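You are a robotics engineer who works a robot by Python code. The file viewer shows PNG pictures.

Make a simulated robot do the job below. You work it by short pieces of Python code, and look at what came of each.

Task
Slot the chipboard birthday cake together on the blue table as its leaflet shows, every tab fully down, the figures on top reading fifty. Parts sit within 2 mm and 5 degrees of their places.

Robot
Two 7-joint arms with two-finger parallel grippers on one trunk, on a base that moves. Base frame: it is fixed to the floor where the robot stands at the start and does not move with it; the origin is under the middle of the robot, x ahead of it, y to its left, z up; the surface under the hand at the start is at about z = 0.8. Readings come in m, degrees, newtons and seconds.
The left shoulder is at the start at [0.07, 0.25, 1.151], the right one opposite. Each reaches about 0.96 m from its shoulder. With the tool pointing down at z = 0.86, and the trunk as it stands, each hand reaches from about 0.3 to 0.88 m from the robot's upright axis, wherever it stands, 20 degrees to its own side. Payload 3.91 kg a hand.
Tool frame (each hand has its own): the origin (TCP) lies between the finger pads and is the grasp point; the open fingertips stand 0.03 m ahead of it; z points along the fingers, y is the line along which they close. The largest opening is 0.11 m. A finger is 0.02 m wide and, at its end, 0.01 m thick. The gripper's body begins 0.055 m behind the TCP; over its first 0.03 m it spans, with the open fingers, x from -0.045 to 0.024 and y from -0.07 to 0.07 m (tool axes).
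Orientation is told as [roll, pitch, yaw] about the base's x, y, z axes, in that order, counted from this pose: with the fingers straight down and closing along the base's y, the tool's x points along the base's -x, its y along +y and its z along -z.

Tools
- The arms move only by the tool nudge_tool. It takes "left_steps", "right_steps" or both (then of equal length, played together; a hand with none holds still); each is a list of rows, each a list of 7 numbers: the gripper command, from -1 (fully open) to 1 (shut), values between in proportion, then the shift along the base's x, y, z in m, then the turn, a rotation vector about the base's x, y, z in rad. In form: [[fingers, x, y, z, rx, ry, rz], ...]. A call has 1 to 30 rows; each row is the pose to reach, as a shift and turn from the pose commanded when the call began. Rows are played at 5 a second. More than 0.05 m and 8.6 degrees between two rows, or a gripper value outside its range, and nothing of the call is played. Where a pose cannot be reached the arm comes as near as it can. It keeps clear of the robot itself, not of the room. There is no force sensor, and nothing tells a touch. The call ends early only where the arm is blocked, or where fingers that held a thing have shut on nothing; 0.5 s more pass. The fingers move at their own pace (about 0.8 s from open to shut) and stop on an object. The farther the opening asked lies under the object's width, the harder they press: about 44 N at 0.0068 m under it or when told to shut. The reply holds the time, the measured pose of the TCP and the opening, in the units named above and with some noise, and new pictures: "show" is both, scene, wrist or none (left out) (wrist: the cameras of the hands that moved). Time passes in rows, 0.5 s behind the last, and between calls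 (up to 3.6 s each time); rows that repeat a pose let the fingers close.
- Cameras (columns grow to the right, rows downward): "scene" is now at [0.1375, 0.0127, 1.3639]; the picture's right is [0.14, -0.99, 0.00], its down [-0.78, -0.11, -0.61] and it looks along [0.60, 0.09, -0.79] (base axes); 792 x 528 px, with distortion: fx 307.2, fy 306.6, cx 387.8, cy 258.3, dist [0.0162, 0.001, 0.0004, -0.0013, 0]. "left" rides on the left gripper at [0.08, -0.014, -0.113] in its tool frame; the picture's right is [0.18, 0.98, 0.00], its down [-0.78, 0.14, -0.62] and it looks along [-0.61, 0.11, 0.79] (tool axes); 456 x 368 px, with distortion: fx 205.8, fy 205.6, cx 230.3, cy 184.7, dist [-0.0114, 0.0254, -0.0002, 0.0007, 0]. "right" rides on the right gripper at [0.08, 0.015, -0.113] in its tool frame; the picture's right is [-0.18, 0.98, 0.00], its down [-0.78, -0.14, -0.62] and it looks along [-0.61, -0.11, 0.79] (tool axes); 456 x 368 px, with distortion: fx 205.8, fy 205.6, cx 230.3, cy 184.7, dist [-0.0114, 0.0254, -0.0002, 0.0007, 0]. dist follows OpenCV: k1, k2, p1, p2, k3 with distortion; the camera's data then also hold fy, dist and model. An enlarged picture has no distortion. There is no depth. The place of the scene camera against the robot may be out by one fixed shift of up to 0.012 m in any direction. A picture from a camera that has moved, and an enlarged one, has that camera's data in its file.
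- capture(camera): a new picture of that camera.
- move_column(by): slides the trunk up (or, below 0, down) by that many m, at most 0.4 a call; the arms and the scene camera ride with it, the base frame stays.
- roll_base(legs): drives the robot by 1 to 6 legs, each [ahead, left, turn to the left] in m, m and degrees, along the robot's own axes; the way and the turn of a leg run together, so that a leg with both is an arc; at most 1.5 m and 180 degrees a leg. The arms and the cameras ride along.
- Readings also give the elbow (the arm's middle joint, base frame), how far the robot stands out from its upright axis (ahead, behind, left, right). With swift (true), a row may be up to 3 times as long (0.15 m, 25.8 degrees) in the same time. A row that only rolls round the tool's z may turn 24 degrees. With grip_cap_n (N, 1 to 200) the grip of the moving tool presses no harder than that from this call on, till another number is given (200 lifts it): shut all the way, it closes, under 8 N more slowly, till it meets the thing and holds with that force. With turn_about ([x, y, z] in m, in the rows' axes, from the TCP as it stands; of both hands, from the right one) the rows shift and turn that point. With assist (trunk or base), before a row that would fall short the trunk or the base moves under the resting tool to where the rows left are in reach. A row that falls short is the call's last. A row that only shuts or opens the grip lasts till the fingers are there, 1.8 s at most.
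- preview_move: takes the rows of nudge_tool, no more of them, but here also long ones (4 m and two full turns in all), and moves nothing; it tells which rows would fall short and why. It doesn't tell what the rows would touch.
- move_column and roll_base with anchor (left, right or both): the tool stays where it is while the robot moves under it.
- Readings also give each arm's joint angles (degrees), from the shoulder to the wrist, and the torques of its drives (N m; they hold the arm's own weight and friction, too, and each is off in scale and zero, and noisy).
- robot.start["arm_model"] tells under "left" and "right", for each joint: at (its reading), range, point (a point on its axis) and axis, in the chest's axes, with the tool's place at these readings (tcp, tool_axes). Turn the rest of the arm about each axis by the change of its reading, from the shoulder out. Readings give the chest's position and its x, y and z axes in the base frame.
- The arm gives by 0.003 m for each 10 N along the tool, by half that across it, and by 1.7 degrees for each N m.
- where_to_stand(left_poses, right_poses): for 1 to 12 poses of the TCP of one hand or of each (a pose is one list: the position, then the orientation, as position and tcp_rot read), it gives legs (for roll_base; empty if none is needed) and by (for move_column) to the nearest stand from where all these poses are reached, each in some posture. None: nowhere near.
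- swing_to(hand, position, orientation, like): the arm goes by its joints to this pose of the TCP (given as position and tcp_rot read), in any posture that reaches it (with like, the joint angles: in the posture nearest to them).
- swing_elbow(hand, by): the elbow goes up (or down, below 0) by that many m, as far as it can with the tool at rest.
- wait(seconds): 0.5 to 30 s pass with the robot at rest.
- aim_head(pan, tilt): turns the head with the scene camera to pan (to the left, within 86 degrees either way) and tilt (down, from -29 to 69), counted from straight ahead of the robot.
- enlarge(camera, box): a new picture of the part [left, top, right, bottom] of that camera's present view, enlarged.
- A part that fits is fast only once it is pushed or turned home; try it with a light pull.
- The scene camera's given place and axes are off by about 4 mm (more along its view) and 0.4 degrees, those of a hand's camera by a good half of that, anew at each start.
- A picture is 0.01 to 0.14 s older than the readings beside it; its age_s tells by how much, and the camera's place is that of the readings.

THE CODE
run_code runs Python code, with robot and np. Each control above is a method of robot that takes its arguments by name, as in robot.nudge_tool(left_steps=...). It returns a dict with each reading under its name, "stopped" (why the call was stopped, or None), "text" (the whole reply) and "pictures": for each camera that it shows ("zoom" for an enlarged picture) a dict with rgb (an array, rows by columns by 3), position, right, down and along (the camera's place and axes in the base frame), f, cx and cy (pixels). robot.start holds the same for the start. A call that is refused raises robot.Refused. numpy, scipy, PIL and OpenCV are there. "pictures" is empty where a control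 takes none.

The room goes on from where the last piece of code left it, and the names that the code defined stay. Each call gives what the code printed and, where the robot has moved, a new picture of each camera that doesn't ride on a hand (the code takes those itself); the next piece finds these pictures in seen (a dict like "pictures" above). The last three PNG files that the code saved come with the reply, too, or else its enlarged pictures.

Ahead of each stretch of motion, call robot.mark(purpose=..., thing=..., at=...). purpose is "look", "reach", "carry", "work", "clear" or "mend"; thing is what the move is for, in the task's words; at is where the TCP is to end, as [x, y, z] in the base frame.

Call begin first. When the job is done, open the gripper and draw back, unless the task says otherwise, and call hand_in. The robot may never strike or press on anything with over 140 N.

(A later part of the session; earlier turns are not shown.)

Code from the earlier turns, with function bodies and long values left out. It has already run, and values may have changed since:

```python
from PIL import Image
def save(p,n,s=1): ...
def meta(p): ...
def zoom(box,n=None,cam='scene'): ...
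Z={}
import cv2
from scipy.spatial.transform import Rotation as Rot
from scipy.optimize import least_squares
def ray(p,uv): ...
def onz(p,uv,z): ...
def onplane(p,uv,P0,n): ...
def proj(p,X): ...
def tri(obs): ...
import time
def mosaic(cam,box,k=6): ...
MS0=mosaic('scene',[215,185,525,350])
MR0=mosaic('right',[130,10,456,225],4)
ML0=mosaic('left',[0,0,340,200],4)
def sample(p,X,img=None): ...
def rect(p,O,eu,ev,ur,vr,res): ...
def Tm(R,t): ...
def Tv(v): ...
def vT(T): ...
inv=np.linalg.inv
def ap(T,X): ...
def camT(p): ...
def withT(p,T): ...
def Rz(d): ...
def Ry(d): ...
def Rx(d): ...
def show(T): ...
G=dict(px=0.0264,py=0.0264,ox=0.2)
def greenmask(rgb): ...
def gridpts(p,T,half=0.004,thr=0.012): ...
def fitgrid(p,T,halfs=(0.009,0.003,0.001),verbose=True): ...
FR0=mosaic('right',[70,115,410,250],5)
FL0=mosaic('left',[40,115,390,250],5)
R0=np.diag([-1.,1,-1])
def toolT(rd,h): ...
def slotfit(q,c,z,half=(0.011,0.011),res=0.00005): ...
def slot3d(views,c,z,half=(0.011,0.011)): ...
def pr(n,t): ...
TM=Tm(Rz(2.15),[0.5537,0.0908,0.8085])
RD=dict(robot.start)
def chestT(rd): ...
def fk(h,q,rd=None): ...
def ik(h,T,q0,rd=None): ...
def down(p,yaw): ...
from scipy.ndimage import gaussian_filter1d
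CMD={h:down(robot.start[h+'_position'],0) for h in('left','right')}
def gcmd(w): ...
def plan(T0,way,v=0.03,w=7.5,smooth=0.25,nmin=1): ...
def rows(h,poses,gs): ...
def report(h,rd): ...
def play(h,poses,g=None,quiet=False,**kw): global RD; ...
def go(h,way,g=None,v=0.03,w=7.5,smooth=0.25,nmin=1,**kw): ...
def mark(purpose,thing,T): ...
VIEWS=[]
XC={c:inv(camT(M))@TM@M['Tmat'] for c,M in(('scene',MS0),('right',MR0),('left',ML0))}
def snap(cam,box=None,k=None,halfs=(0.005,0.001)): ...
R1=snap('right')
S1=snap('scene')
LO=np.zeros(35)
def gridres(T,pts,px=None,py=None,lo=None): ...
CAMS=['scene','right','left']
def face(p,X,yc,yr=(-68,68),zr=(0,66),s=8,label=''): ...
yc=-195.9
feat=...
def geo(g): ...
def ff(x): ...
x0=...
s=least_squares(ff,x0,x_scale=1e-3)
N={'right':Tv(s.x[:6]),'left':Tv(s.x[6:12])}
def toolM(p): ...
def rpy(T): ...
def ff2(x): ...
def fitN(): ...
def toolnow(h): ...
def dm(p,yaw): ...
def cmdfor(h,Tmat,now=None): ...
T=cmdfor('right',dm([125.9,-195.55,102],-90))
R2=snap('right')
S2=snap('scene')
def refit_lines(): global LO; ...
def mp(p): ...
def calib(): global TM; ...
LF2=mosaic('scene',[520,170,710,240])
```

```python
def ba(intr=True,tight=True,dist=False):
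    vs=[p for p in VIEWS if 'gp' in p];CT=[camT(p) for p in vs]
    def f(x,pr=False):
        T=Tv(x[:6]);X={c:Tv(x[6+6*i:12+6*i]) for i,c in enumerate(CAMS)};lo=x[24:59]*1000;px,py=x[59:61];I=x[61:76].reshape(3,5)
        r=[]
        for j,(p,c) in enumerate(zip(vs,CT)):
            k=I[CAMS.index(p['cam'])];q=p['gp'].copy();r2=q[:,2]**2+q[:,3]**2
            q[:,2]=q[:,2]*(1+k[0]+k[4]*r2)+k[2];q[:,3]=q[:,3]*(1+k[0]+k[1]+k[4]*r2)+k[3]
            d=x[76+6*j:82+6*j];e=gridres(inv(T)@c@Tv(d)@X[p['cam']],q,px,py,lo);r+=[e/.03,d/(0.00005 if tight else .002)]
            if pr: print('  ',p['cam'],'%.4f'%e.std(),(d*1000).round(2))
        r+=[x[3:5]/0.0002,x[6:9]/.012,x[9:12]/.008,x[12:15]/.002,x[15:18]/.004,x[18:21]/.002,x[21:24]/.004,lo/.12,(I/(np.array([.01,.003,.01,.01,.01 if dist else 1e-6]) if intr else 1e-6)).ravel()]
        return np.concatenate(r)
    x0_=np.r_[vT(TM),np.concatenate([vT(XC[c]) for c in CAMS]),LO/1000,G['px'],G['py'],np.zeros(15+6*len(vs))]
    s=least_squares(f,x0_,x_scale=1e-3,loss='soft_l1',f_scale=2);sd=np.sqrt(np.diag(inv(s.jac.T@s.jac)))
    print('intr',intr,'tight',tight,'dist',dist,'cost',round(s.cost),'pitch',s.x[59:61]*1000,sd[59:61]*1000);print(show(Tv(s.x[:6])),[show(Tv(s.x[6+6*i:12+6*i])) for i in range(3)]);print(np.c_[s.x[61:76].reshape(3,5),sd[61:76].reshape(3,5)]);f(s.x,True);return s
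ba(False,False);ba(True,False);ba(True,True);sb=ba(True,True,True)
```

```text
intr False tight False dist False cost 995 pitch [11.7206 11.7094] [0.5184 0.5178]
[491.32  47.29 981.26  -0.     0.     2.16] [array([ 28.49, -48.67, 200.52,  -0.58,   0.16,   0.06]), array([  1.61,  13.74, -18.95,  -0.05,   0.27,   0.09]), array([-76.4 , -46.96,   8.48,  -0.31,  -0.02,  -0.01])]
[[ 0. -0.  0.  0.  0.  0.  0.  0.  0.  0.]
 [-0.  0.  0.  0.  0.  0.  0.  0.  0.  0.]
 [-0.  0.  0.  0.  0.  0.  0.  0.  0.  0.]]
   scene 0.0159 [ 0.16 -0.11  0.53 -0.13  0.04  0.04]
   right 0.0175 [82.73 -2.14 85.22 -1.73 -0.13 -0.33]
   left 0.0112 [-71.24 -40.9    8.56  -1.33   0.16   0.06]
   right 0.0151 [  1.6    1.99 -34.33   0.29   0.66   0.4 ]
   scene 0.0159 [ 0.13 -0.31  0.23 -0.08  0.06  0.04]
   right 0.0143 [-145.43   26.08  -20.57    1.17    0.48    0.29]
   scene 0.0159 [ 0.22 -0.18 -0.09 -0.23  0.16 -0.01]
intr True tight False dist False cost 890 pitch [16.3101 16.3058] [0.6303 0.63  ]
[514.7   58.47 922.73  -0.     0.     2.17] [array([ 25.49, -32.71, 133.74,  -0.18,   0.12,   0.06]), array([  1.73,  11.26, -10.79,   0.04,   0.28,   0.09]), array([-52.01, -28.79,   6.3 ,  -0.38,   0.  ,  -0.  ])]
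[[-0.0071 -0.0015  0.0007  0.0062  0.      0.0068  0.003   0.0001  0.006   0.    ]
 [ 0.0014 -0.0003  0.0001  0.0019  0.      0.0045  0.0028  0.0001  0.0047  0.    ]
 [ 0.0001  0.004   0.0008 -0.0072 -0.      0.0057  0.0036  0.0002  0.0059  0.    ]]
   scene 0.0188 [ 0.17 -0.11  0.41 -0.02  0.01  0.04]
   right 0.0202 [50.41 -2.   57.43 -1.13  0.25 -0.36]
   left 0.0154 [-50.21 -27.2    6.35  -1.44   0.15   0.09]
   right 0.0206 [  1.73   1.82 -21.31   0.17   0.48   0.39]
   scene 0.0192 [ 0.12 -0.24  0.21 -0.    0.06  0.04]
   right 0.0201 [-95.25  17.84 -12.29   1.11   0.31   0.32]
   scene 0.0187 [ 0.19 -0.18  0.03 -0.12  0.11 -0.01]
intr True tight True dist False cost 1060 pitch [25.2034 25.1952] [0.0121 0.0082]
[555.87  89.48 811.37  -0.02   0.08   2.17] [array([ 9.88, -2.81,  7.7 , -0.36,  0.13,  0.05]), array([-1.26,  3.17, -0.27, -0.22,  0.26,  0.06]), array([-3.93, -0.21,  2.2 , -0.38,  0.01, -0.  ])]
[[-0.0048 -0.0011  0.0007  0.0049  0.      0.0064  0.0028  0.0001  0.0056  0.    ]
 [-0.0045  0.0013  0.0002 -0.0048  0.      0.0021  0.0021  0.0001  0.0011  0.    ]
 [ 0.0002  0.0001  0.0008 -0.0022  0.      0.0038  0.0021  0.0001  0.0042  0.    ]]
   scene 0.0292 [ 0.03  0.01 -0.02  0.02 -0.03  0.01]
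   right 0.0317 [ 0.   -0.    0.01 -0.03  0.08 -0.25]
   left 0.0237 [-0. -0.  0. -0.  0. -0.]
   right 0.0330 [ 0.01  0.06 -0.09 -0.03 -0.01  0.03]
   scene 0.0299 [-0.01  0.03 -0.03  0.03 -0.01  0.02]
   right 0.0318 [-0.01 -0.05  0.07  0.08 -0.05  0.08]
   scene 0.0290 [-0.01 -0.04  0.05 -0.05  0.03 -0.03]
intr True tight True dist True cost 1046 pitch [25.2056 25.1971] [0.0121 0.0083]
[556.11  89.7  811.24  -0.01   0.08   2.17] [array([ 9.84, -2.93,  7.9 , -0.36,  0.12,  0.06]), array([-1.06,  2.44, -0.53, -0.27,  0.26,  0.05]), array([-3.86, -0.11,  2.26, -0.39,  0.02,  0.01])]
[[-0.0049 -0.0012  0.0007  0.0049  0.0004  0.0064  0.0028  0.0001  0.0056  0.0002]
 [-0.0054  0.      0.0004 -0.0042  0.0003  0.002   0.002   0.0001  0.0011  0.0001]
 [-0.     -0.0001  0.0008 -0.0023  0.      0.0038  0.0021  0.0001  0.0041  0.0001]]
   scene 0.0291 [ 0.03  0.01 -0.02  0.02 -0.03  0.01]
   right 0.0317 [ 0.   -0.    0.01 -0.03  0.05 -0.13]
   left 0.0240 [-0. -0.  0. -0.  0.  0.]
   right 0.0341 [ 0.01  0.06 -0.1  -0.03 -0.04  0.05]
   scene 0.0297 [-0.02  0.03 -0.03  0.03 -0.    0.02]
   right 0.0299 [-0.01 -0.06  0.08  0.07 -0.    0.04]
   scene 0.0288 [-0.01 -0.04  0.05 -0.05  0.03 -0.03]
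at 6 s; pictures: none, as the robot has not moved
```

```python
SH=dict(k=1.,t=3.,H1=48.,W1=60.,H2=38.,W2=41.,tt=3.7,b1=6.,b2=3.7,sz1=7.2,sr1=5.1,sz2=7.5,sr2=5.0,dz=10.,dr=1.6,cl=.15,R0=80.,R1=67.3,R2=47.2,td=4.,tb=8.)
WALL={'pink':(1,50,10,44,14,True),'purple':(1,41,10,29,14,False),'teal':(2,36,7,26,10,True),'orange':(2,27,7,16,10,False)}
DISC={'base':(0,[(0,44,14),(29,0,14)]),'big':(1,[(0,50,10),(0,26,10),(41,0,10),(16,0,10)]),'small':(2,[(0,36,7),(0,16,12),(27,0,7)])}
CUSTOM={}
def outline(name,S):
    if name in CUSTOM: return CUSTOM[name],[]
    if name in WALL:
        i,ty,tw,by,bw,top=WALL[name];W=S['W%d'%i];H=S['H%d'%i];b=S['b%d'%i];tt=S['tt'];s=1.5+S['cl'];c,d=.6,1.2
        h=[] if top else [(s,H/2),(s,1.6),(s+.8,0)]
        h+=[(by-bw/2,0),(by-bw/2,-b+d),(by-bw/2+c,-b),(by+bw/2-c,-b),(by+bw/2,-b+d),(by+bw/2,0),(W,0),(W,H),(ty+tw/2,H),(ty+tw/2,H+tt-d),(ty+tw/2-c,H+tt),(ty-tw/2+c,H+tt),(ty-tw/2,H+tt-d),(ty-tw/2,H)]
        if top: h+=[(s+.8,H),(s,H-1.6),(s,H/2)]
        h=np.array(h,float);poly=np.vstack([h,h[::-1]*[-1,1]]);n=10 if i==1 else 7;arcs=[]
        for y in np.linspace(-W,W,n+1):
            arcs.append((y,H-S['sz%d'%i],S['sr%d'%i],np.radians(np.linspace(200,340,9))));arcs.append((y,S['dz'],S['dr'],np.radians(np.arange(0,360,60))))
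        return [poly],arcs
    i,sl=DISC[name];a=np.radians(np.arange(0,360,2.));P=[np.c_[np.cos(a),np.sin(a)]*S['R%d'%i]]
    for x,y,L in sl:
        hx,hy=(1.5,L/2) if x==0 else (L/2,1.5);hx+=S['cl'];hy+=S['cl']
        for sg in(1,-1): P.append(np.array([(-hx,-hy),(-hx,hy),(hx,hy),(hx,-hy)])+[sg*x,sg*y])
    return P,[]
def slab(name,S): return (-S['tb' if name=='base' else 'td'],0) if name in DISC else (-S['t']/2,S['t']/2)
def to3(name,A): return A if name in DISC else A[...,[2,0,1]]
def to2(name,A): return A if name in DISC else A[...,[1,2,0]]
MOD={}
def build(name,step=1.5):
    P,arcs=outline(name,SH);I=[];o=0
    for j,p in enumerate(P):
        for i in range(len(p)):
            L=np.linalg.norm(p[(i+1)%len(p)]-p[i])
            if name in DISC and j==0: fr=[0.]
            elif L<1.9: continue
            else: n=max(1,int((L-1.4)/step)+1);fr=[.5] if n==1 else np.linspace(.8/L,1-.8/L,n)
            I+=[(o+i,o+(i+1)%len(p),f,j) for f in fr]
        o+=len(p)
    m=np.zeros((2000,2000),np.uint8);cv2.fillPoly(m,[np.round((p*10+1000)*16).astype(np.int32) for p in P],1,shift=4)
    MOD[name]=dict(I=np.array(I),sd=(cv2.distanceTransform(m,cv2.DIST_L2,5)-cv2.distanceTransform(1-m,cv2.DIST_L2,5))/10)
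def model(name,S):
    P,arcs=outline(name,S);V=np.vstack(P);I=MOD[name]['I'];a=V[I[:,0].astype(int)];b=V[I[:,1].astype(int)]
    X=[a+(b-a)*I[:,2:3]];T=[(b-a)/np.linalg.norm(b-a,axis=1,keepdims=True)];K=[I[:,3]]
    for y,z,r,an in arcs: X.append(np.c_[y+r*np.cos(an),z+r*np.sin(an)]);T.append(np.c_[-np.sin(an),np.cos(an)]);K.append(np.full(len(an),-1))
    X=np.vstack(X);T=np.vstack(T);K=np.concatenate(K);n=len(X);c0,c1=slab(name,S)
    X3=np.vstack([np.c_[X,np.full(n,c0)],np.c_[X,np.full(n,c1)]])*S['k']/1000
    return to3(name,X3),to3(name,np.c_[np.vstack([T,T]),np.zeros(2*n)]),np.r_[K,K],np.r_[-np.ones(n),np.ones(n)]
for n in list(WALL)+list(DISC): build(n)
def sdist(name,ab):
    i=np.clip(np.round(ab*10+1000).astype(int),0,1999);return MOD[name]['sd'][i[...,1],i[...,0]]
def hid_by_part(name,T,X,o,margin):
    Ti=inv(T);A=to2(name,ap(Ti,X))*1000/SH['k'];O=to2(name,ap(Ti,o))*1000/SH['k'];D=O-A;c0,c1=slab(name,SH)
    t0=(c0-A[:,2])/D[:,2];t1=(c1-A[:,2])/D[:,2];lo=np.clip(np.minimum(t0,t1),0,1);hi=np.clip(np.maximum(t0,t1),0,1)
    t=lo[:,None]+(hi-lo)[:,None]*np.linspace(0,1,16);Q=A[:,None]+t[...,None]*D[:,None]
    return (hi-lo>1e-6)&(sdist(name,Q[...,:2])>-margin).any(1)
def hid_by_box(T,lo,hi,X,o):
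    Ti=inv(T);A=ap(Ti,X);D=ap(Ti,o)-A;D[abs(D)<1e-12]=1e-12;t0=(np.array(lo)-A)/D;t1=(np.array(hi)-A)/D
    a=np.minimum(t0,t1).max(1);b=np.maximum(t0,t1).min(1);return (b>np.maximum(a,0))&(a<1)
RACKS=[(np.eye(4),np.array([x-12.5,-252,-1])/1000,np.array([x+12.5,-139,15.2])/1000) for x in(125,45.5,-34,-113.5)]+[(np.eye(4),[.105,-.061,-.001],[.128,.06,.0152])]
def handboxes(T,w,own=False):
    B=[(T,[-.046,-.07,-.2],[.026,.07,-.054])]
    for s in(1,-1):
        for th,z1 in((.0115,.0312),(.018,.006)):
            y=sorted([s*(w/2-.0015),s*(w/2+th)]);B.append((T,[-.0115,y[0],-.06],[.0115,y[1],z1]))
    if not own: B.append((T,[.02,-.04,-.17],[.125,.04,-.095]))
    return B
def measure(p,name,poses,boxes=(),h=4,thr=2.0,sel=None):
    q=mp(p);T=poses[name];X,Tn,K,side=model(name,SH);Xw=ap(T,X);o=q['position']
    O=to2(name,ap(inv(T),o));A=to2(name,X);t2=to2(name,Tn);D=O-A;D/=np.linalg.norm(D,axis=1,keepdims=True)
    fv=D[:,2]*side>0;sv=(D[:,0]*t2[:,1]-D[:,1]*t2[:,0])>0
    ok=np.where(K<0,(D[:,2]*side>0.18)&(sdist(name,A[:,:2]*1000/SH['k'])>.9),fv|sv)&((Xw-o)@q['along']>.02)
    if name in DISC: ok&=side>0
    u=proj(q,Xw);tu=proj(q,ap(T,X+Tn*1e-4))-u;tu/=np.linalg.norm(tu,axis=1,keepdims=True);nu=np.c_[-tu[:,1],tu[:,0]]
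    gap=abs(((np.roll(u,len(u)//2,0)-u)*nu).sum(1));ok&=~((K>=0)&sv&(gap<3.5))|((name in DISC)&(K>0))
    H,W=p['rgb'].shape[:2];ok&=(u[:,0]>h+14)&(u[:,0]<W-h-14)&(u[:,1]>h+14)&(u[:,1]<H-h-14)
    for n2,T2 in poses.items():
        if n2==name: ok&=~hid_by_part(n2,T2,Xw,o,-.25)
        else: ok&=~hid_by_part(n2,T2,Xw+(o-Xw)/np.linalg.norm(o-Xw,axis=1,keepdims=True)*(.0004 if n2 in DISC else 0),o,.6)
    for B in boxes: ok&=~hid_by_box(*B,Xw,o)
    if sel is not None: ok&=sel(X*1000,K,side)
    idx=np.where(ok)[0]
    if len(idx)==0: return dict(p=p,name=name,idx=idx,u=np.zeros((0,2)),n=np.zeros((0,2)))
    s=np.arange(-h-3,h+3.01,.25);tl=np.arange(-1.5,1.6,1.)
    U=(u[idx,None,None]+s[None,:,None,None]*nu[idx,None,None]+tl[None,None,:,None]*tu[idx,None,None]).astype(np.float32).reshape(len(idx),-1,2)
    pr_=cv2.remap(p['rgb'].astype(np.float32),U[...,0],U[...,1],cv2.INTER_LINEAR).reshape(len(idx),len(s),len(tl),3).mean(2)
    g=np.linalg.norm(gaussian_filter1d(pr_,3,axis=1,order=1),axis=2)*4
    pk=np.zeros_like(g,bool);pk[:,1:-1]=(g[:,1:-1]>g[:,:-2])&(g[:,1:-1]>=g[:,2:]);pk&=(abs(s)<=h)&(g>thr)
    sc=np.where(pk,np.sqrt(g)*np.exp(-.5*(s/(.7*h))**2),0);k=sc.argmax(1).clip(1,len(s)-2);r=np.arange(len(idx));good=sc.max(1)>0
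    off=s[k]+.125*(g[r,k-1]-g[r,k+1])/np.minimum(g[r,k-1]-2*g[r,k]+g[r,k+1],-1e-9)
    return dict(p=p,name=name,idx=idx[good],u=(u[idx]+off[:,None]*nu[idx])[good],n=nu[idx][good])
def eres(m,q,Xw): return ((proj(q,Xw[m['idx']]).reshape(-1,2)-m['u'])*m['n']).sum(1) if len(m['idx']) else np.zeros(0)
def fitpart(name,views,poses,boxes=lambda p:(),hs=(8,4,2,2),prior=(3,3,3,2,2,2),sel=None,verbose=True):
    T0=poses[name].copy();X=model(name,SH)[0];v=np.zeros(6);ps=np.r_[np.array(prior[:3])/1000,np.radians(prior[3:])]
    for h in hs:
        ms=[measure(p,name,poses,boxes(p),h,sel=sel) for p in views];qs=[mp(p) for p in views]
        s=least_squares(lambda v:np.concatenate([eres(m,q,ap(T0@Tv(v),X))/.3 for m,q in zip(ms,qs)]+[np.tile(v/ps/5,25)]),v,x_scale=1e-3,loss='cauchy',f_scale=max(1.2,h*.6));v=s.x;poses[name]=T0@Tv(v)
    if verbose:
        E=[eres(m,q,ap(poses[name],X)) for m,q in zip(ms,qs)]
        print(name,show(poses[name]),'sd',(np.sqrt(np.diag(np.linalg.pinv(s.jac.T@s.jac)))*np.r_[[1000]*3,[57.3]*3]).round(2),[(m['p']['cam'],len(e),round(float(1.48*np.median(abs(e))),2) if len(e) else 0) for m,e in zip(ms,E)])
    return ms
def overlay(p,poses,ms=(),names=None,box=None,s=2,gain=1.3):
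    q=mp(p);names=names or [m['name'] for m in ms]
    if box is None:
        U=np.vstack([m['u'] for m in ms if m['p'] is p]);box=[*(U.min(0)-40),*(U.max(0)+40)]
    x0,y0,x1,y1=[int(max(0,v)) for v in box];im=cv2.resize((p['rgb'][y0:y1,x0:x1]*float(gain)).clip(0,255).astype(np.uint8),None,fx=s,fy=s,interpolation=cv2.INTER_CUBIC)
    tr=lambda u:np.round(((u-[x0,y0]+.5)*s-.5)*16).astype(np.int32)
    for m in ms:
        if m['p'] is p and len(m['idx']):
            Xw=ap(poses[m['name']],model(m['name'],SH)[0]);e=eres(m,q,Xw)
            for u,ee in zip(tr(proj(q,Xw[m['idx']]).reshape(-1,2)),e): cv2.circle(im,tuple(map(int,u)),20,(0,255,0) if abs(ee)<.6 else (255,0,0),-1,cv2.LINE_AA,4)
    return im
INT={c:sb.x[61:76].reshape(3,5)[i,:4].copy() for i,c in enumerate(CAMS)}
def withI(p,k):
    q=dict(p);q['f']=p['f']/(1+k[0]);q['fy']=p['f']/(1+k[0]+k[1]);q['cx']=p['cx']-q['f']*k[2];q['cy']=p['cy']-q['fy']*k[3];return q
def mp(p): return withT(withI(p,INT[p['cam']]),p['Tmat'])
TM=Tv(sb.x[:6]);XC={c:Tv(sb.x[6+6*i:12+6*i]) for i,c in enumerate(CAMS)};LO=sb.x[24:59]*1000;G.update(px=sb.x[59],py=sb.x[60])
for p in VIEWS: p['Tmat']=inv(TM)@camT(p)@XC[p['cam']]
k=25.2/25.367;SH['k']=k
def P_(x,y,z,yaw=0): return Tm(Rz(yaw),np.array([x,y,z])/1000)
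PO={'pink':P_(125.5*k,-195.5*k,6),'purple':P_(45.5*k,-195.5*k,6),'orange':P_(-34.3*k,-195.5*k,3.7),'teal':P_(-114.3*k,-195.5*k,3.7),'base':P_(-59.6*k,-.6,8),'big':P_(-84.5*k,194.4*k,33.8),'small':P_(80.2*k,194.3*k,33.8)}
V0=[MS0,MR0,ML0,R1,R2,S2]
def bx(p):
    if p['cam']!='scene': return RACKS+handboxes(toolM(p),p['rd'][p['cam']+'_gripper_width'],True)
    o={id(MS0):MR0,id(S2):R2}[id(p)];return RACKS+handboxes(toolM(o),o['rd']['right_gripper_width'])
t0=time.time();MS=[]
for n in PO: MS+=fitpart(n,V0,PO,bx)
print(time.time()-t0)
Image.fromarray(overlay(S2,PO,MS,s=1)).save('a.png');Image.fromarray(overlay(R2,PO,MS,s=2)).save('b.png')
```

```text
pink [ 124.28 -194.17    6.92    0.03   -0.04   -0.01] sd [0.02 0.01 0.01 0.02 0.03 0.01] [('scene', 291, 0.13), ('right', 0, 0), ('left', 194, 0.34), ('right', 0, 0), ('right', 278, 0.24), ('scene', 308, 0.13)]
purple [  44.96 -194.11    7.05    0.01   -0.2    -0.01] sd [0.02 0.01 0.01 0.01 0.02 0.01] [('scene', 252, 0.13), ('right', 373, 0.12), ('left', 72, 0.42), ('right', 112, 0.52), ('right', 326, 0.11), ('scene', 339, 0.15)]
orange [ -34.39 -194.09    3.96   -0.04   -0.26   -0.03] sd [0.03 0.01 0.01 0.02 0.05 0.01] [('scene', 203, 0.2), ('right', 221, 0.1), ('left', 0, 0), ('right', 240, 0.25), ('right', 209, 0.15), ('scene', 203, 0.26)]
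teal [-113.77 -194.25    3.79   -0.28   -0.16   -0.16] sd [0.03 0.02 0.02 0.03 0.06 0.02] [('scene', 210, 0.18), ('right', 204, 0.16), ('left', 0, 0), ('right', 142, 0.44), ('right', 99, 0.36), ('scene', 210, 0.2)]
base [-59.11  -0.61   7.77  -0.01   0.16   0.01] sd [0.02 0.01 0.03 0.02 0.01 0.02] [('scene', 254, 0.16), ('right', 218, 0.22), ('left', 91, 0.32), ('right', 0, 0), ('right', 0, 0), ('scene', 254, 0.18)]
big [-84.31 192.92  34.05  -0.27   0.51  -0.07] sd [0.02 0.02 0.03 0.03 0.03 0.03] [('scene', 287, 0.36), ('right', 22, 0.53), ('left', 107, 0.33), ('right', 0, 0), ('right', 0, 0), ('scene', 287, 0.36)]
small [ 79.61 193.03  33.76  -0.12   0.27  -0.02] sd [0.03 0.02 0.03 0.03 0.02 0.04] [('scene', 248, 0.2), ('right', 122, 0.23), ('left', 198, 0.3), ('right', 0, 0), ('right', 0, 0), ('scene', 248, 0.19)]
1.7448811531066895
at 6 s; pictures: a.png, b.png
```

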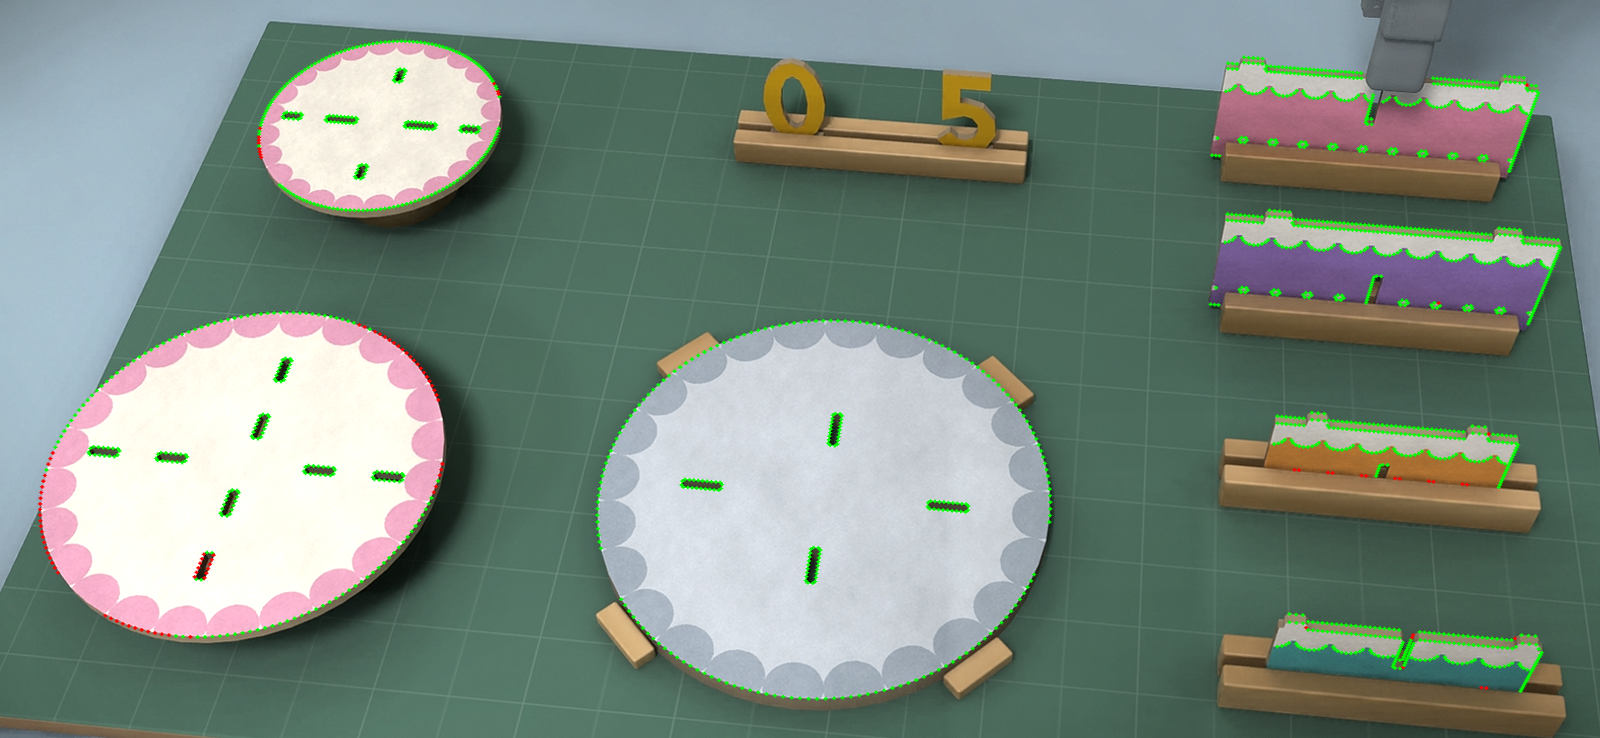

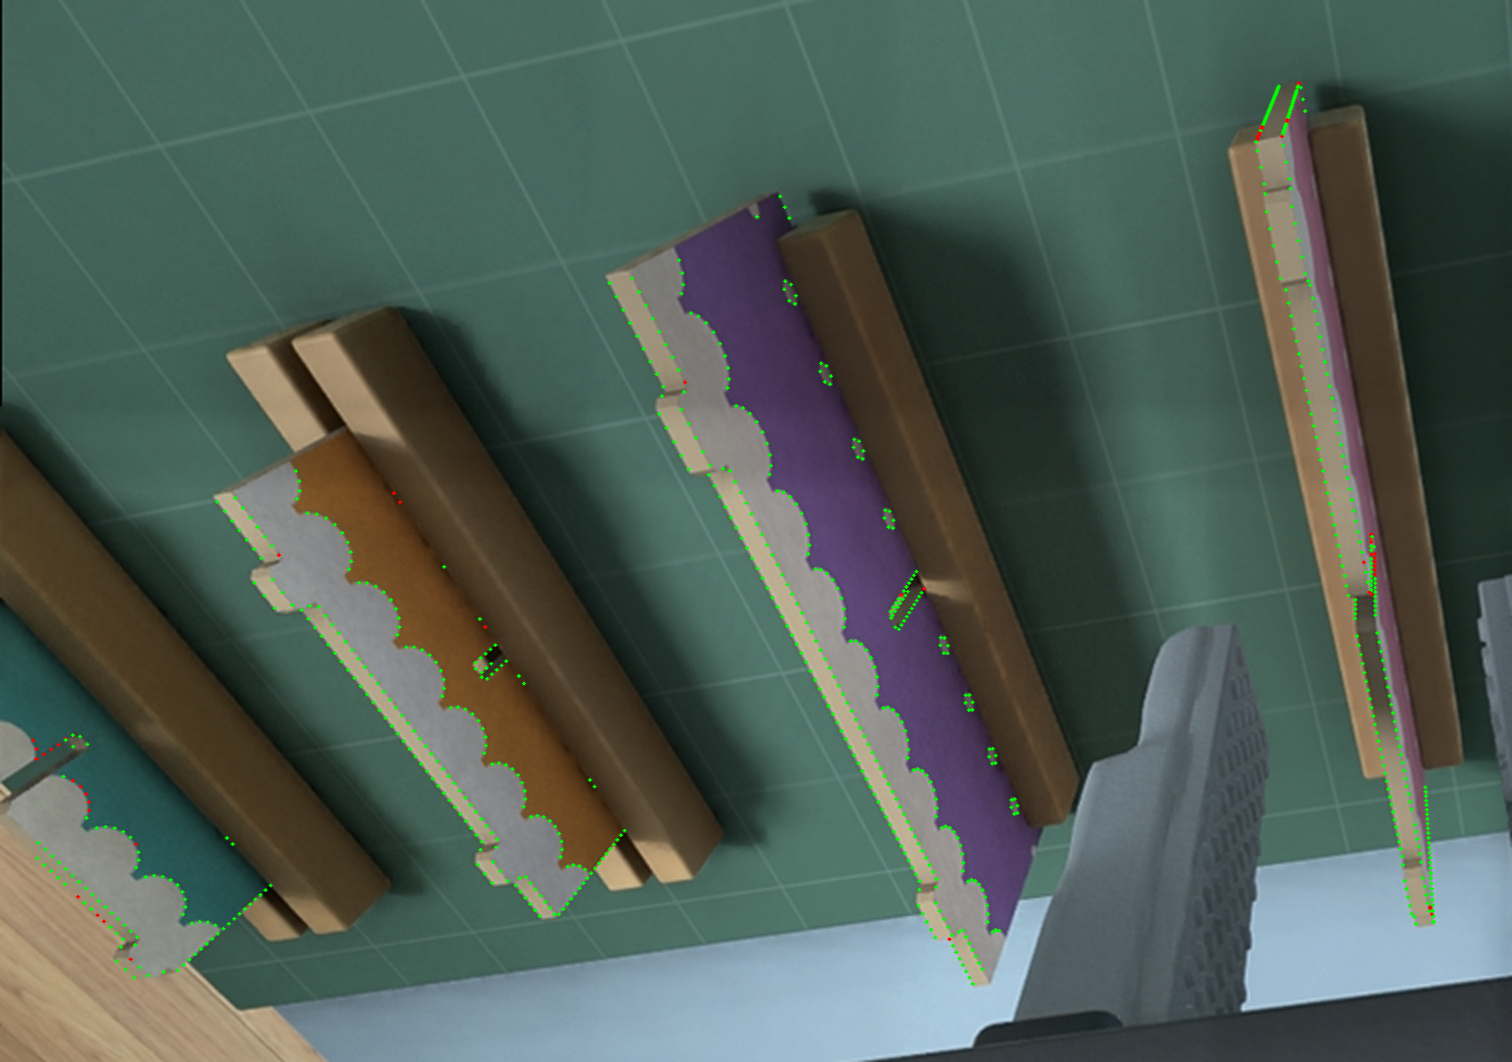

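```python
def gcorr(gp,k):
    q=gp.copy();q[:,2]=q[:,2]*(1+k[0])+k[2];q[:,3]=q[:,3]*(1+k[0]+k[1])+k[3];return q
KEYS=['k','t','H1','W1','H2','W2','tt','sz1','sr1','sz2','sr2','dz','dr','cl','R0','R1','R2']
GEO=np.array([9.7,55.8,23.6,-63.9,25.2,45.9])/1000
host={id(FR0):MR0,id(FL0):ML0,id(Z['rf']):MS0,id(Z['lf']):MS0}
def fullba(MS,PO,dev=0.0003,kfix=False,apply=True,extra=()):
    global TM,LO,GEO
    vs=[p for p in VIEWS if 'gp' in p];CT=[camT(p) for p in vs];names=list(PO);nv=len(vs);vi={id(p):j for j,p in enumerate(vs)}
    parts=[('TM',vT(TM)),('XC',np.concatenate([vT(XC[c]) for c in CAMS])),('lo',LO/1000),('pp',[G['px'],G['py']]),('I',np.concatenate([INT[c] for c in CAMS])),('d',np.zeros(6*nv)),('po',np.concatenate([vT(PO[n]) for n in names])),('sh',[SH[k_]/1000 if k_!='k' else SH[k_] for k_ in KEYS]),('N',np.r_[vT(N['right']),vT(N['left'])]),('geo',GEO)]
    ix={};o=0
    for n,a in parts: ix[n]=slice(o,o+len(a));o+=len(a)
    def un(x):
        S=dict(SH);S.update({k_:v*(1000 if k_!='k' else 1) for k_,v in zip(KEYS,x[ix['sh']])})
        T=Tv(x[ix['TM']]);X={c:Tv(v) for c,v in zip(CAMS,x[ix['XC']].reshape(3,6))};I=dict(zip(CAMS,x[ix['I']].reshape(3,4)))
        TV=[inv(T)@c@Tv(d)@X[p['cam']] for p,c,d in zip(vs,CT,x[ix['d']].reshape(nv,6))]
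        return S,T,X,I,TV,{n:Tv(v) for n,v in zip(names,x[ix['po']].reshape(-1,6))},dict(zip(('right','left'),[Tv(v) for v in x[ix['N']].reshape(2,6)]))
    def f(x,pr=False):
        S,T,X,I,TV,P,NN=un(x);px,py=x[ix['pp']];lo=x[ix['lo']]*1000
        Q=[withT(withI(p,I[p['cam']]),t) for p,t in zip(vs,TV)]
        rg=[gridres(t,gcorr(p['gp'],I[p['cam']]),px,py,lo)/.035*(.0252/py) for p,t in zip(vs,TV)]
        XW={n:ap(P[n],model(n.split('@')[0],S)[0]) for n in names}
        re=[eres(m,Q[vi[id(m['p'])]],XW[m.get('key',m['name'])])/.25 for m in MS]
        g=geo(x[ix['geo']]);rf=[];ro=[]
        for h in NN:
            Tt=TV[vi[id(host[id(feat[h][0][0])])]]@inv(NN[h])
            for p,d in feat[h]:
                q=withT(withI(p,I[p['cam']]),TV[vi[id(host[id(p)])]]);rf.append((proj(q,ap(Tt,[g[k_] for k_ in d]))-list(d.values())).ravel()/.8)
            for p,t in zip(vs,TV):
                if p['cam']==h: ro.append(vT(inv(toolT(p['rd'],h))@T@t@inv(NN[h]))/np.r_[[.003]*3,[.002]*3])
        xc=x[ix['XC']]
        rp=[x[3:5]/.0003,xc[:3]/.012,xc[3:6]/.008,xc[6:9]/.002,xc[9:12]/.004,xc[12:15]/.002,xc[15:]/.004,lo/.12,x[ix['I']]/np.tile([.01,.003,.01,.01],3),x[ix['d']]/dev,[(S['k']-1)/(1e-5 if kfix else .02)]]
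        if pr: print('grid',[round(float(e.std()),2) for e in rg],'edges',1.48*np.median(abs(np.concatenate(re)))*.25,'fingers',np.concatenate(rf).std()*.8)
        rob=lambda e:np.sign(e)*np.sqrt(4*np.log1p(e*e/4))
        return np.concatenate([rob(np.concatenate(rg+re))]+rf+ro+rp)
    s=least_squares(f,np.concatenate([a for n,a in parts]),x_scale=1e-3,max_nfev=12);sd=np.sqrt(np.diag(np.linalg.pinv(s.jac.T@s.jac)));x=s.x
    S,T,X,I,TV,P,NN=un(x);print('cost',s.cost);f(x,True);print('pitch',x[ix['pp']]*1000,'TM',show(T));print({k_:round(float(S[k_]),4) for k_ in KEYS},sd[ix['sh']][0]);print(np.c_[x[ix['I']].reshape(3,4),sd[ix['I']].reshape(3,4)]);print((x[ix['d']].reshape(nv,6)*1000).round(2));print('geo',x[ix['geo']]*1000)
    for c in CAMS: print(c,show(X[c]))
    for h in NN: print(h,show(NN[h]@inv(X[h])))
    for n in P: print(n,show(P[n]))
    if apply:
        SH.update(S);TM=T;XC.update(X);INT.update(I);PO.update(P);N.update(NN);LO=x[ix['lo']]*1000;G.update(px=x[ix['pp']][0],py=x[ix['pp']][1]);GEO=x[ix['geo']]
        for p,t in zip(vs,TV): p['Tmat']=t
SH['b1']=7.
t0=time.time();fullba(MS,PO);print(time.time()-t0)
```

```text
cost 2083.2858393021525
grid [0.84, 0.91, 0.69, 0.96, 0.86, 0.9, 0.83] edges 0.11516837013287431 fingers 0.9916684936582307
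pitch [25.2704 25.2659] TM [555.98  90.49 812.55  -0.02   0.04   2.21]
{'k': 0.995, 't': 3.0462, 'H1': 48.3402, 'W1': 60.0013, 'H2': 38.7397, 'W2': 41.0069, 'tt': 3.8013, 'sz1': 7.269, 'sr1': 5.0464, 'sz2': 7.3547, 'sr2': 5.0266, 'dz': 10.1351, 'dr': 1.5145, 'cl': 0.1342, 'R0': 79.9695, 'R1': 66.9848, 'R2': 47.0375} 0.0012784575474538474
[[-0.0025  0.0015  0.0008  0.0064  0.0012  0.0007  0.0001  0.0017]
 [-0.0036  0.0023  0.0001 -0.0055  0.0011  0.0007  0.0001  0.0018]
 [-0.0033  0.0007  0.0008 -0.0057  0.0011  0.0007  0.0001  0.0018]]
[[ 0.01  0.1  -0.02  0.06 -0.02  0.01]
 [ 0.06  0.33 -0.03 -0.61  0.08 -0.31]
 [-0.05  0.03 -0.04 -0.06  0.   -0.  ]
 [-0.37  0.01  0.01  0.11 -0.02  0.11]
 [-0.02  0.11 -0.03  0.06 -0.02  0.02]
 [ 0.34 -0.26 -0.02  0.49 -0.03  0.2 ]
 [-0.03  0.01  0.05 -0.05  0.03 -0.03]]
geo [  9.6434  55.6323  23.5733 -64.1314  25.1269  45.7201]
scene [ 9.2  -5.72  6.7  -0.44  0.11  0.02]
right [-1.21  4.28 -1.88 -0.18  0.3   0.04]
left [-2.32  1.5  -1.67 -0.57  0.03 -0.03]
right [  82.56   15.21 -111.79  -27.65  -33.14   96.11]
left [  81.23  -11.03 -111.46  -31.57  -26.44   76.53]
pink [ 124.6  -194.66    6.91   -0.     -0.03   -0.02]
purple [  45.05 -194.64    6.97    0.02   -0.03   -0.  ]
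orange [ -34.59 -194.63    3.34   -0.02    0.08   -0.01]
teal [-114.14 -194.64    3.29   -0.      0.05   -0.  ]
base [-59.35  -0.63   7.94   0.02   0.04   0.02]
big [-84.26 193.48  33.99   0.02   0.15   0.03]
small [ 79.85 193.46  34.01  -0.     0.02   0.01]
13.886474132537842
at 6 s; pictures: none, as the robot has not moved
```

```python
_gridpts=gridpts
def fitgrid(p,T,halfs=(0.003,0.001),verbose=True):
    k=INT[p['cam']];q=withI(p,k);q2=dict(q);T0=T.copy();v=np.zeros(6)
    for h in halfs:
        pts=_gridpts(q2,T,h)
        pts[:,2]=(pts[:,2]*q['f']+q['cx']-p['cx'])/p['f'];pts[:,3]=(pts[:,3]*q['f']+q['cy']-p['cy'])/p['f'];pc=gcorr(pts,k)
        s=least_squares(lambda v:np.r_[gridres(T0@Tv(v),pc)/.04,np.tile(v/.0005/3,9)],v,loss='soft_l1',f_scale=2,x_scale=1e-3);v=s.x;T=T0@Tv(v)
    e=gridres(T,pc);sd=1.48*np.median(abs(e));p['Tmat']=T;p['gp']=pts[abs(e)<4*sd]
    if verbose: print(p['cam'],'grid n',len(pts),'sd %.3f'%sd,'off the arm reading',(v*1000).round(2))
    return T
DEV={c:np.eye(4) for c in CAMS}
def snap(cam,box=None,k=None,keep=True):
    if box is None: box=[215,185,525,350] if cam=='scene' else [0,0,456,232]
    p=mosaic(cam,box,k or (6 if cam=='scene' else 3))
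    p['rd']={k2:v for k2,v in RD.items() if k2 not in('pictures','arm_model')};p['cmd']={h:CMD[h].copy() for h in CMD}
    T=inv(TM)@camT(p)@XC[cam]
    try: fitgrid(p,T);DEV[cam]=p['Tmat']@inv(T)
    except Exception as e: print('no grid',repr(e));p['Tmat']=DEV[cam]@T
    p['tools']={h:toolnow(h) for h in CMD}
    if keep: VIEWS.append(p)
    return p
def toolnow(h):
    p=robot.capture(camera=h)['pictures'][h];return DEV[h]@inv(TM)@camT(p)@XC[h]@inv(N[h])
def bx(p): return RACKS+[b for h,T in p.get('tools',{}).items() for b in handboxes(T,p['rd'][h+'_gripper_width'],h==p['cam'])]
for p,o in((MS0,MR0),(MR0,MR0),(R1,R1),(S1,R1),(R2,R2),(S2,R2)): p['tools']={'right':toolM(o)};p.setdefault('rd',dict(robot.start))
ML0['tools']={'left':toolM(ML0)}
DEV['right']=R2['Tmat']@inv(inv(TM)@camT(R2)@XC['right'])
PO0={n:T.copy() for n,T in PO.items()}
print(rpy(toolnow('right')))
Tg=dm([124.6,-194.66,56],-90)
go('right',[cmdfor('right',Tg)],gcmd(0.016),v=0.02)
R3=snap('right');print(rpy(toolM(R3)));save(R3,'a.png')
```

```text
[ 125.56 -195.33  100.45   -0.2    -0.14  -90.03]
t 8.2 right pos [0.6895, -0.0973, 0.8685] rot [-0.2, 0.1, -87.8] w 0.016 | meas-cmd mm [ 0.8 -0.1  0. ] | stopped None
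   q [80.5, 21.7, -87.7, 74.0, -98.1, 86.3, -39.8] tq [27.07, 0.79, 8.97, 1.4, -0.05, 0.03, 0.0]
right grid n 110 sd 0.027 off the arm reading [ 0.18  0.21  1.41 -0.83 -0.18 -0.05]
[ 124.01 -195.58   57.16   -0.18    0.16  -90.06]
at 8 s; pictures: scene, a.png
```

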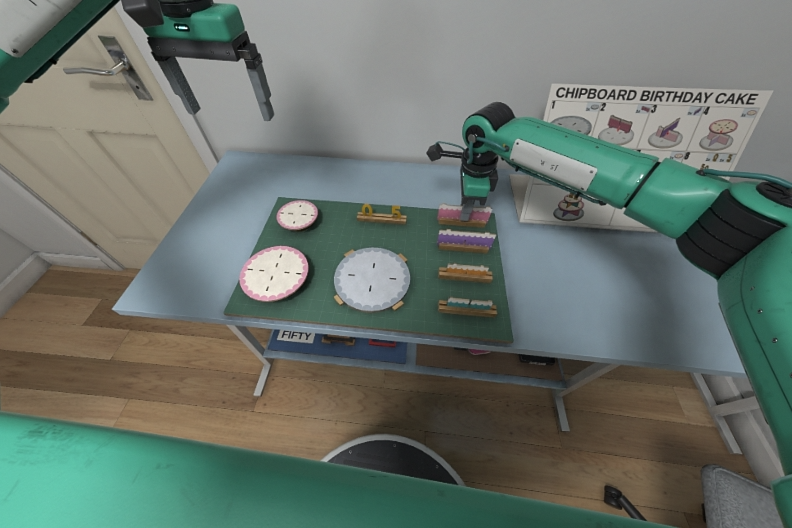

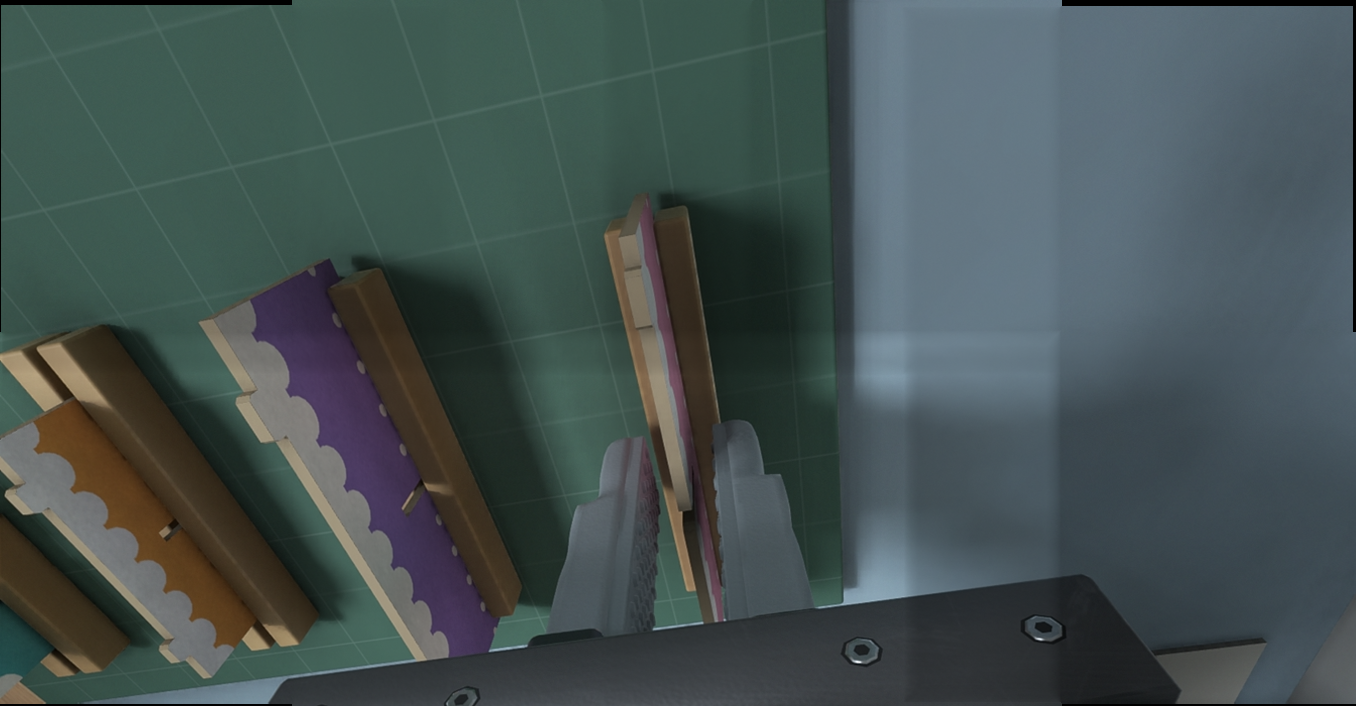

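```python
S3=snap('scene')
V0=[MS0,MR0,ML0,R1,R2,S2,R3]
MS=[measure(p,n,PO,bx(p),2) for n in PO for p in V0]
fullba(MS,PO,dev=.001,apply=False)
fullba(MS,PO,dev=.001,kfix=True)
for p in (MR0,R1,R2,R3): print(rpy(toolM(p)),rpy(inv(TM)@toolT(p['rd'],'right')))
```

```text
scene grid n 539 sd 0.022 off the arm reading [-0.08  0.02  0.05 -0.02  0.01 -0.05]
cost 2345.4764101601845
grid [0.84, 0.93, 0.69, 0.99, 0.86, 0.88, 0.83, 0.81, 0.7] edges 0.11862738166856478 fingers 0.9818567568728824
pitch [25.3067 25.3009] TM [557.07  91.69 812.47  -0.     0.01   2.22]
{'k': 0.9963, 't': 3.0338, 'H1': 48.3862, 'W1': 60.0024, 'H2': 38.3779, 'W2': 41.011, 'tt': 3.8037, 'sz1': 7.2794, 'sr1': 5.056, 'sz2': 7.3589, 'sr2': 5.0398, 'dz': 10.1822, 'dr': 1.5257, 'cl': 0.1369, 'R0': 79.9742, 'R1': 66.9923, 'R2': 47.0409} 0.0023518965204535913
[[-0.0027  0.0014  0.0008  0.0064  0.0016  0.0009  0.0001  0.0023]
 [-0.0039  0.0023  0.0003 -0.0055  0.0015  0.0009  0.0001  0.0023]
 [-0.0035  0.0007  0.0008 -0.0057  0.0015  0.0009  0.0001  0.0023]]
[[-0.15  0.57 -0.05  0.36 -0.12  0.02]
 [ 0.11  1.34  0.14 -1.05  0.11 -0.38]
 [ 0.14  0.55 -0.23 -0.54  0.09 -0.06]
 [-0.47 -0.26 -0.52  0.58  0.25  0.18]
 [-0.18  0.58 -0.05  0.37 -0.12  0.02]
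 [ 0.65 -0.57 -0.77  0.88  0.04  0.18]
 [-0.19  0.48  0.02  0.25 -0.07 -0.02]
 [ 0.5  -0.17  0.7  -0.6  -0.03  0.02]
 [-0.26  0.48  0.02  0.27 -0.06 -0.08]]
geo [  9.6576  55.7147  23.6184 -64.2899  25.1678  45.7936]
scene [ 8.58 -6.7   6.48 -0.41  0.1   0.01]
right [-0.47  3.79 -2.14 -0.2   0.32  0.04]
left [-1.29  2.04 -1.43 -0.58  0.04 -0.04]
right [  82.3    14.4  -112.15  -27.62  -33.15   96.12]
left [  81.76  -12.17 -111.55  -31.56  -26.44   76.54]
pink [ 124.77 -194.92    6.87    0.01   -0.01   -0.01]
purple [  45.12 -194.91    6.94    0.02   -0.04   -0.  ]
orange [ -34.58 -194.9     3.7    -0.01   -0.01   -0.01]
teal [-114.31 -194.92    3.66   -0.02    0.06   -0.01]
base [-59.43  -0.63   7.95   0.02   0.03   0.02]
big [-84.38 193.74  34.04   0.01   0.14   0.03]
small [ 79.96 193.73  34.06  -0.01   0.02   0.  ]
cost 2347.9627218519827
grid [0.84, 0.93, 0.7, 0.99, 0.86, 0.89, 0.83, 0.81, 0.7] edges 0.11806289247844258 fingers 0.9819692408412589
pitch [25.3996 25.3942] TM [557.54  92.98 811.81  -0.     0.01   2.25]
{'k': 1.0, 't': 3.0337, 'H1': 48.3177, 'W1': 60.0017, 'H2': 38.3162, 'W2': 41.0104, 'tt': 3.7978, 'sz1': 7.2601, 'sr1': 5.0583, 'sz2': 7.3373, 'sr2': 5.0425, 'dz': 10.1679, 'dr': 1.5244, 'cl': 0.1369, 'R0': 79.9737, 'R1': 66.992, 'R2': 47.0407} 9.99991083418665e-06
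[[-0.0017  0.0009  0.0008  0.005   0.0015  0.0008  0.0001  0.0022]
 [-0.003   0.0018  0.0002 -0.0041  0.0014  0.0009  0.0001  0.0022]
 [-0.0025  0.0002  0.0008 -0.0043  0.0014  0.0009  0.0001  0.0023]]
[[ 0.01  0.78 -0.07  0.44 -0.01  0.04]
 [-0.13  1.9   0.15 -1.03  0.02 -0.39]
 [ 0.17  0.68 -0.35 -0.66  0.04 -0.05]
 [-1.1  -0.27 -0.46  0.58  0.15  0.19]
 [-0.02  0.8  -0.07  0.44 -0.01  0.05]
 [ 1.   -0.83 -0.91  0.92  0.01  0.2 ]
 [-0.03  0.7   0.    0.33  0.04 -0.  ]
 [ 0.84 -0.49  0.64 -0.58 -0.06  0.05]
 [-0.1   0.7  -0.    0.35  0.05 -0.06]]
geo [  9.6944  55.919   23.728  -64.4984  25.2558  45.9543]
scene [ 7.5  -6.58  5.57 -0.46  0.08 -0.01]
right [ 0.08  3.1  -2.55 -0.16  0.34  0.02]
left [ 0.64  2.52 -1.23 -0.53  0.06 -0.06]
right [  81.93   13.74 -112.57  -27.63  -33.16   96.13]
left [  82.23  -14.21 -111.71  -31.56  -26.47   76.56]
pink [ 125.23 -195.64    6.88    0.01   -0.01   -0.01]
purple [  45.28 -195.63    6.96    0.02   -0.04   -0.  ]
orange [ -34.71 -195.62    3.71   -0.02   -0.01   -0.01]
teal [-114.74 -195.63    3.67   -0.02    0.08   -0.01]
base [-59.65  -0.63   7.97   0.02   0.03   0.02]
big [-84.69 194.46  34.11   0.01   0.14   0.03]
small [ 80.26 194.44  34.13  -0.01   0.02   0.  ]
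[-166.27 -229.86  289.48    0.      0.08   -2.29] [-168.24 -229.27  288.23    0.      0.09   -2.25]
[-154.29 -197.58  108.95    0.21   -0.09  -90.15] [-155.28 -196.04  108.24    0.21    0.    -90.15]
[ 126.2  -196.34  100.69   -0.21   -0.14  -90.04] [ 125.27 -195.06  100.9    -0.19   -0.2   -89.95]
[ 124.63 -196.58   57.25   -0.19    0.15  -90.07] [ 124.37 -195.32   56.7    -0.19    0.1   -90.05]
at 8 s; pictures: 131_zoom.png, 132_zoom.png, 133_zoom.png
```

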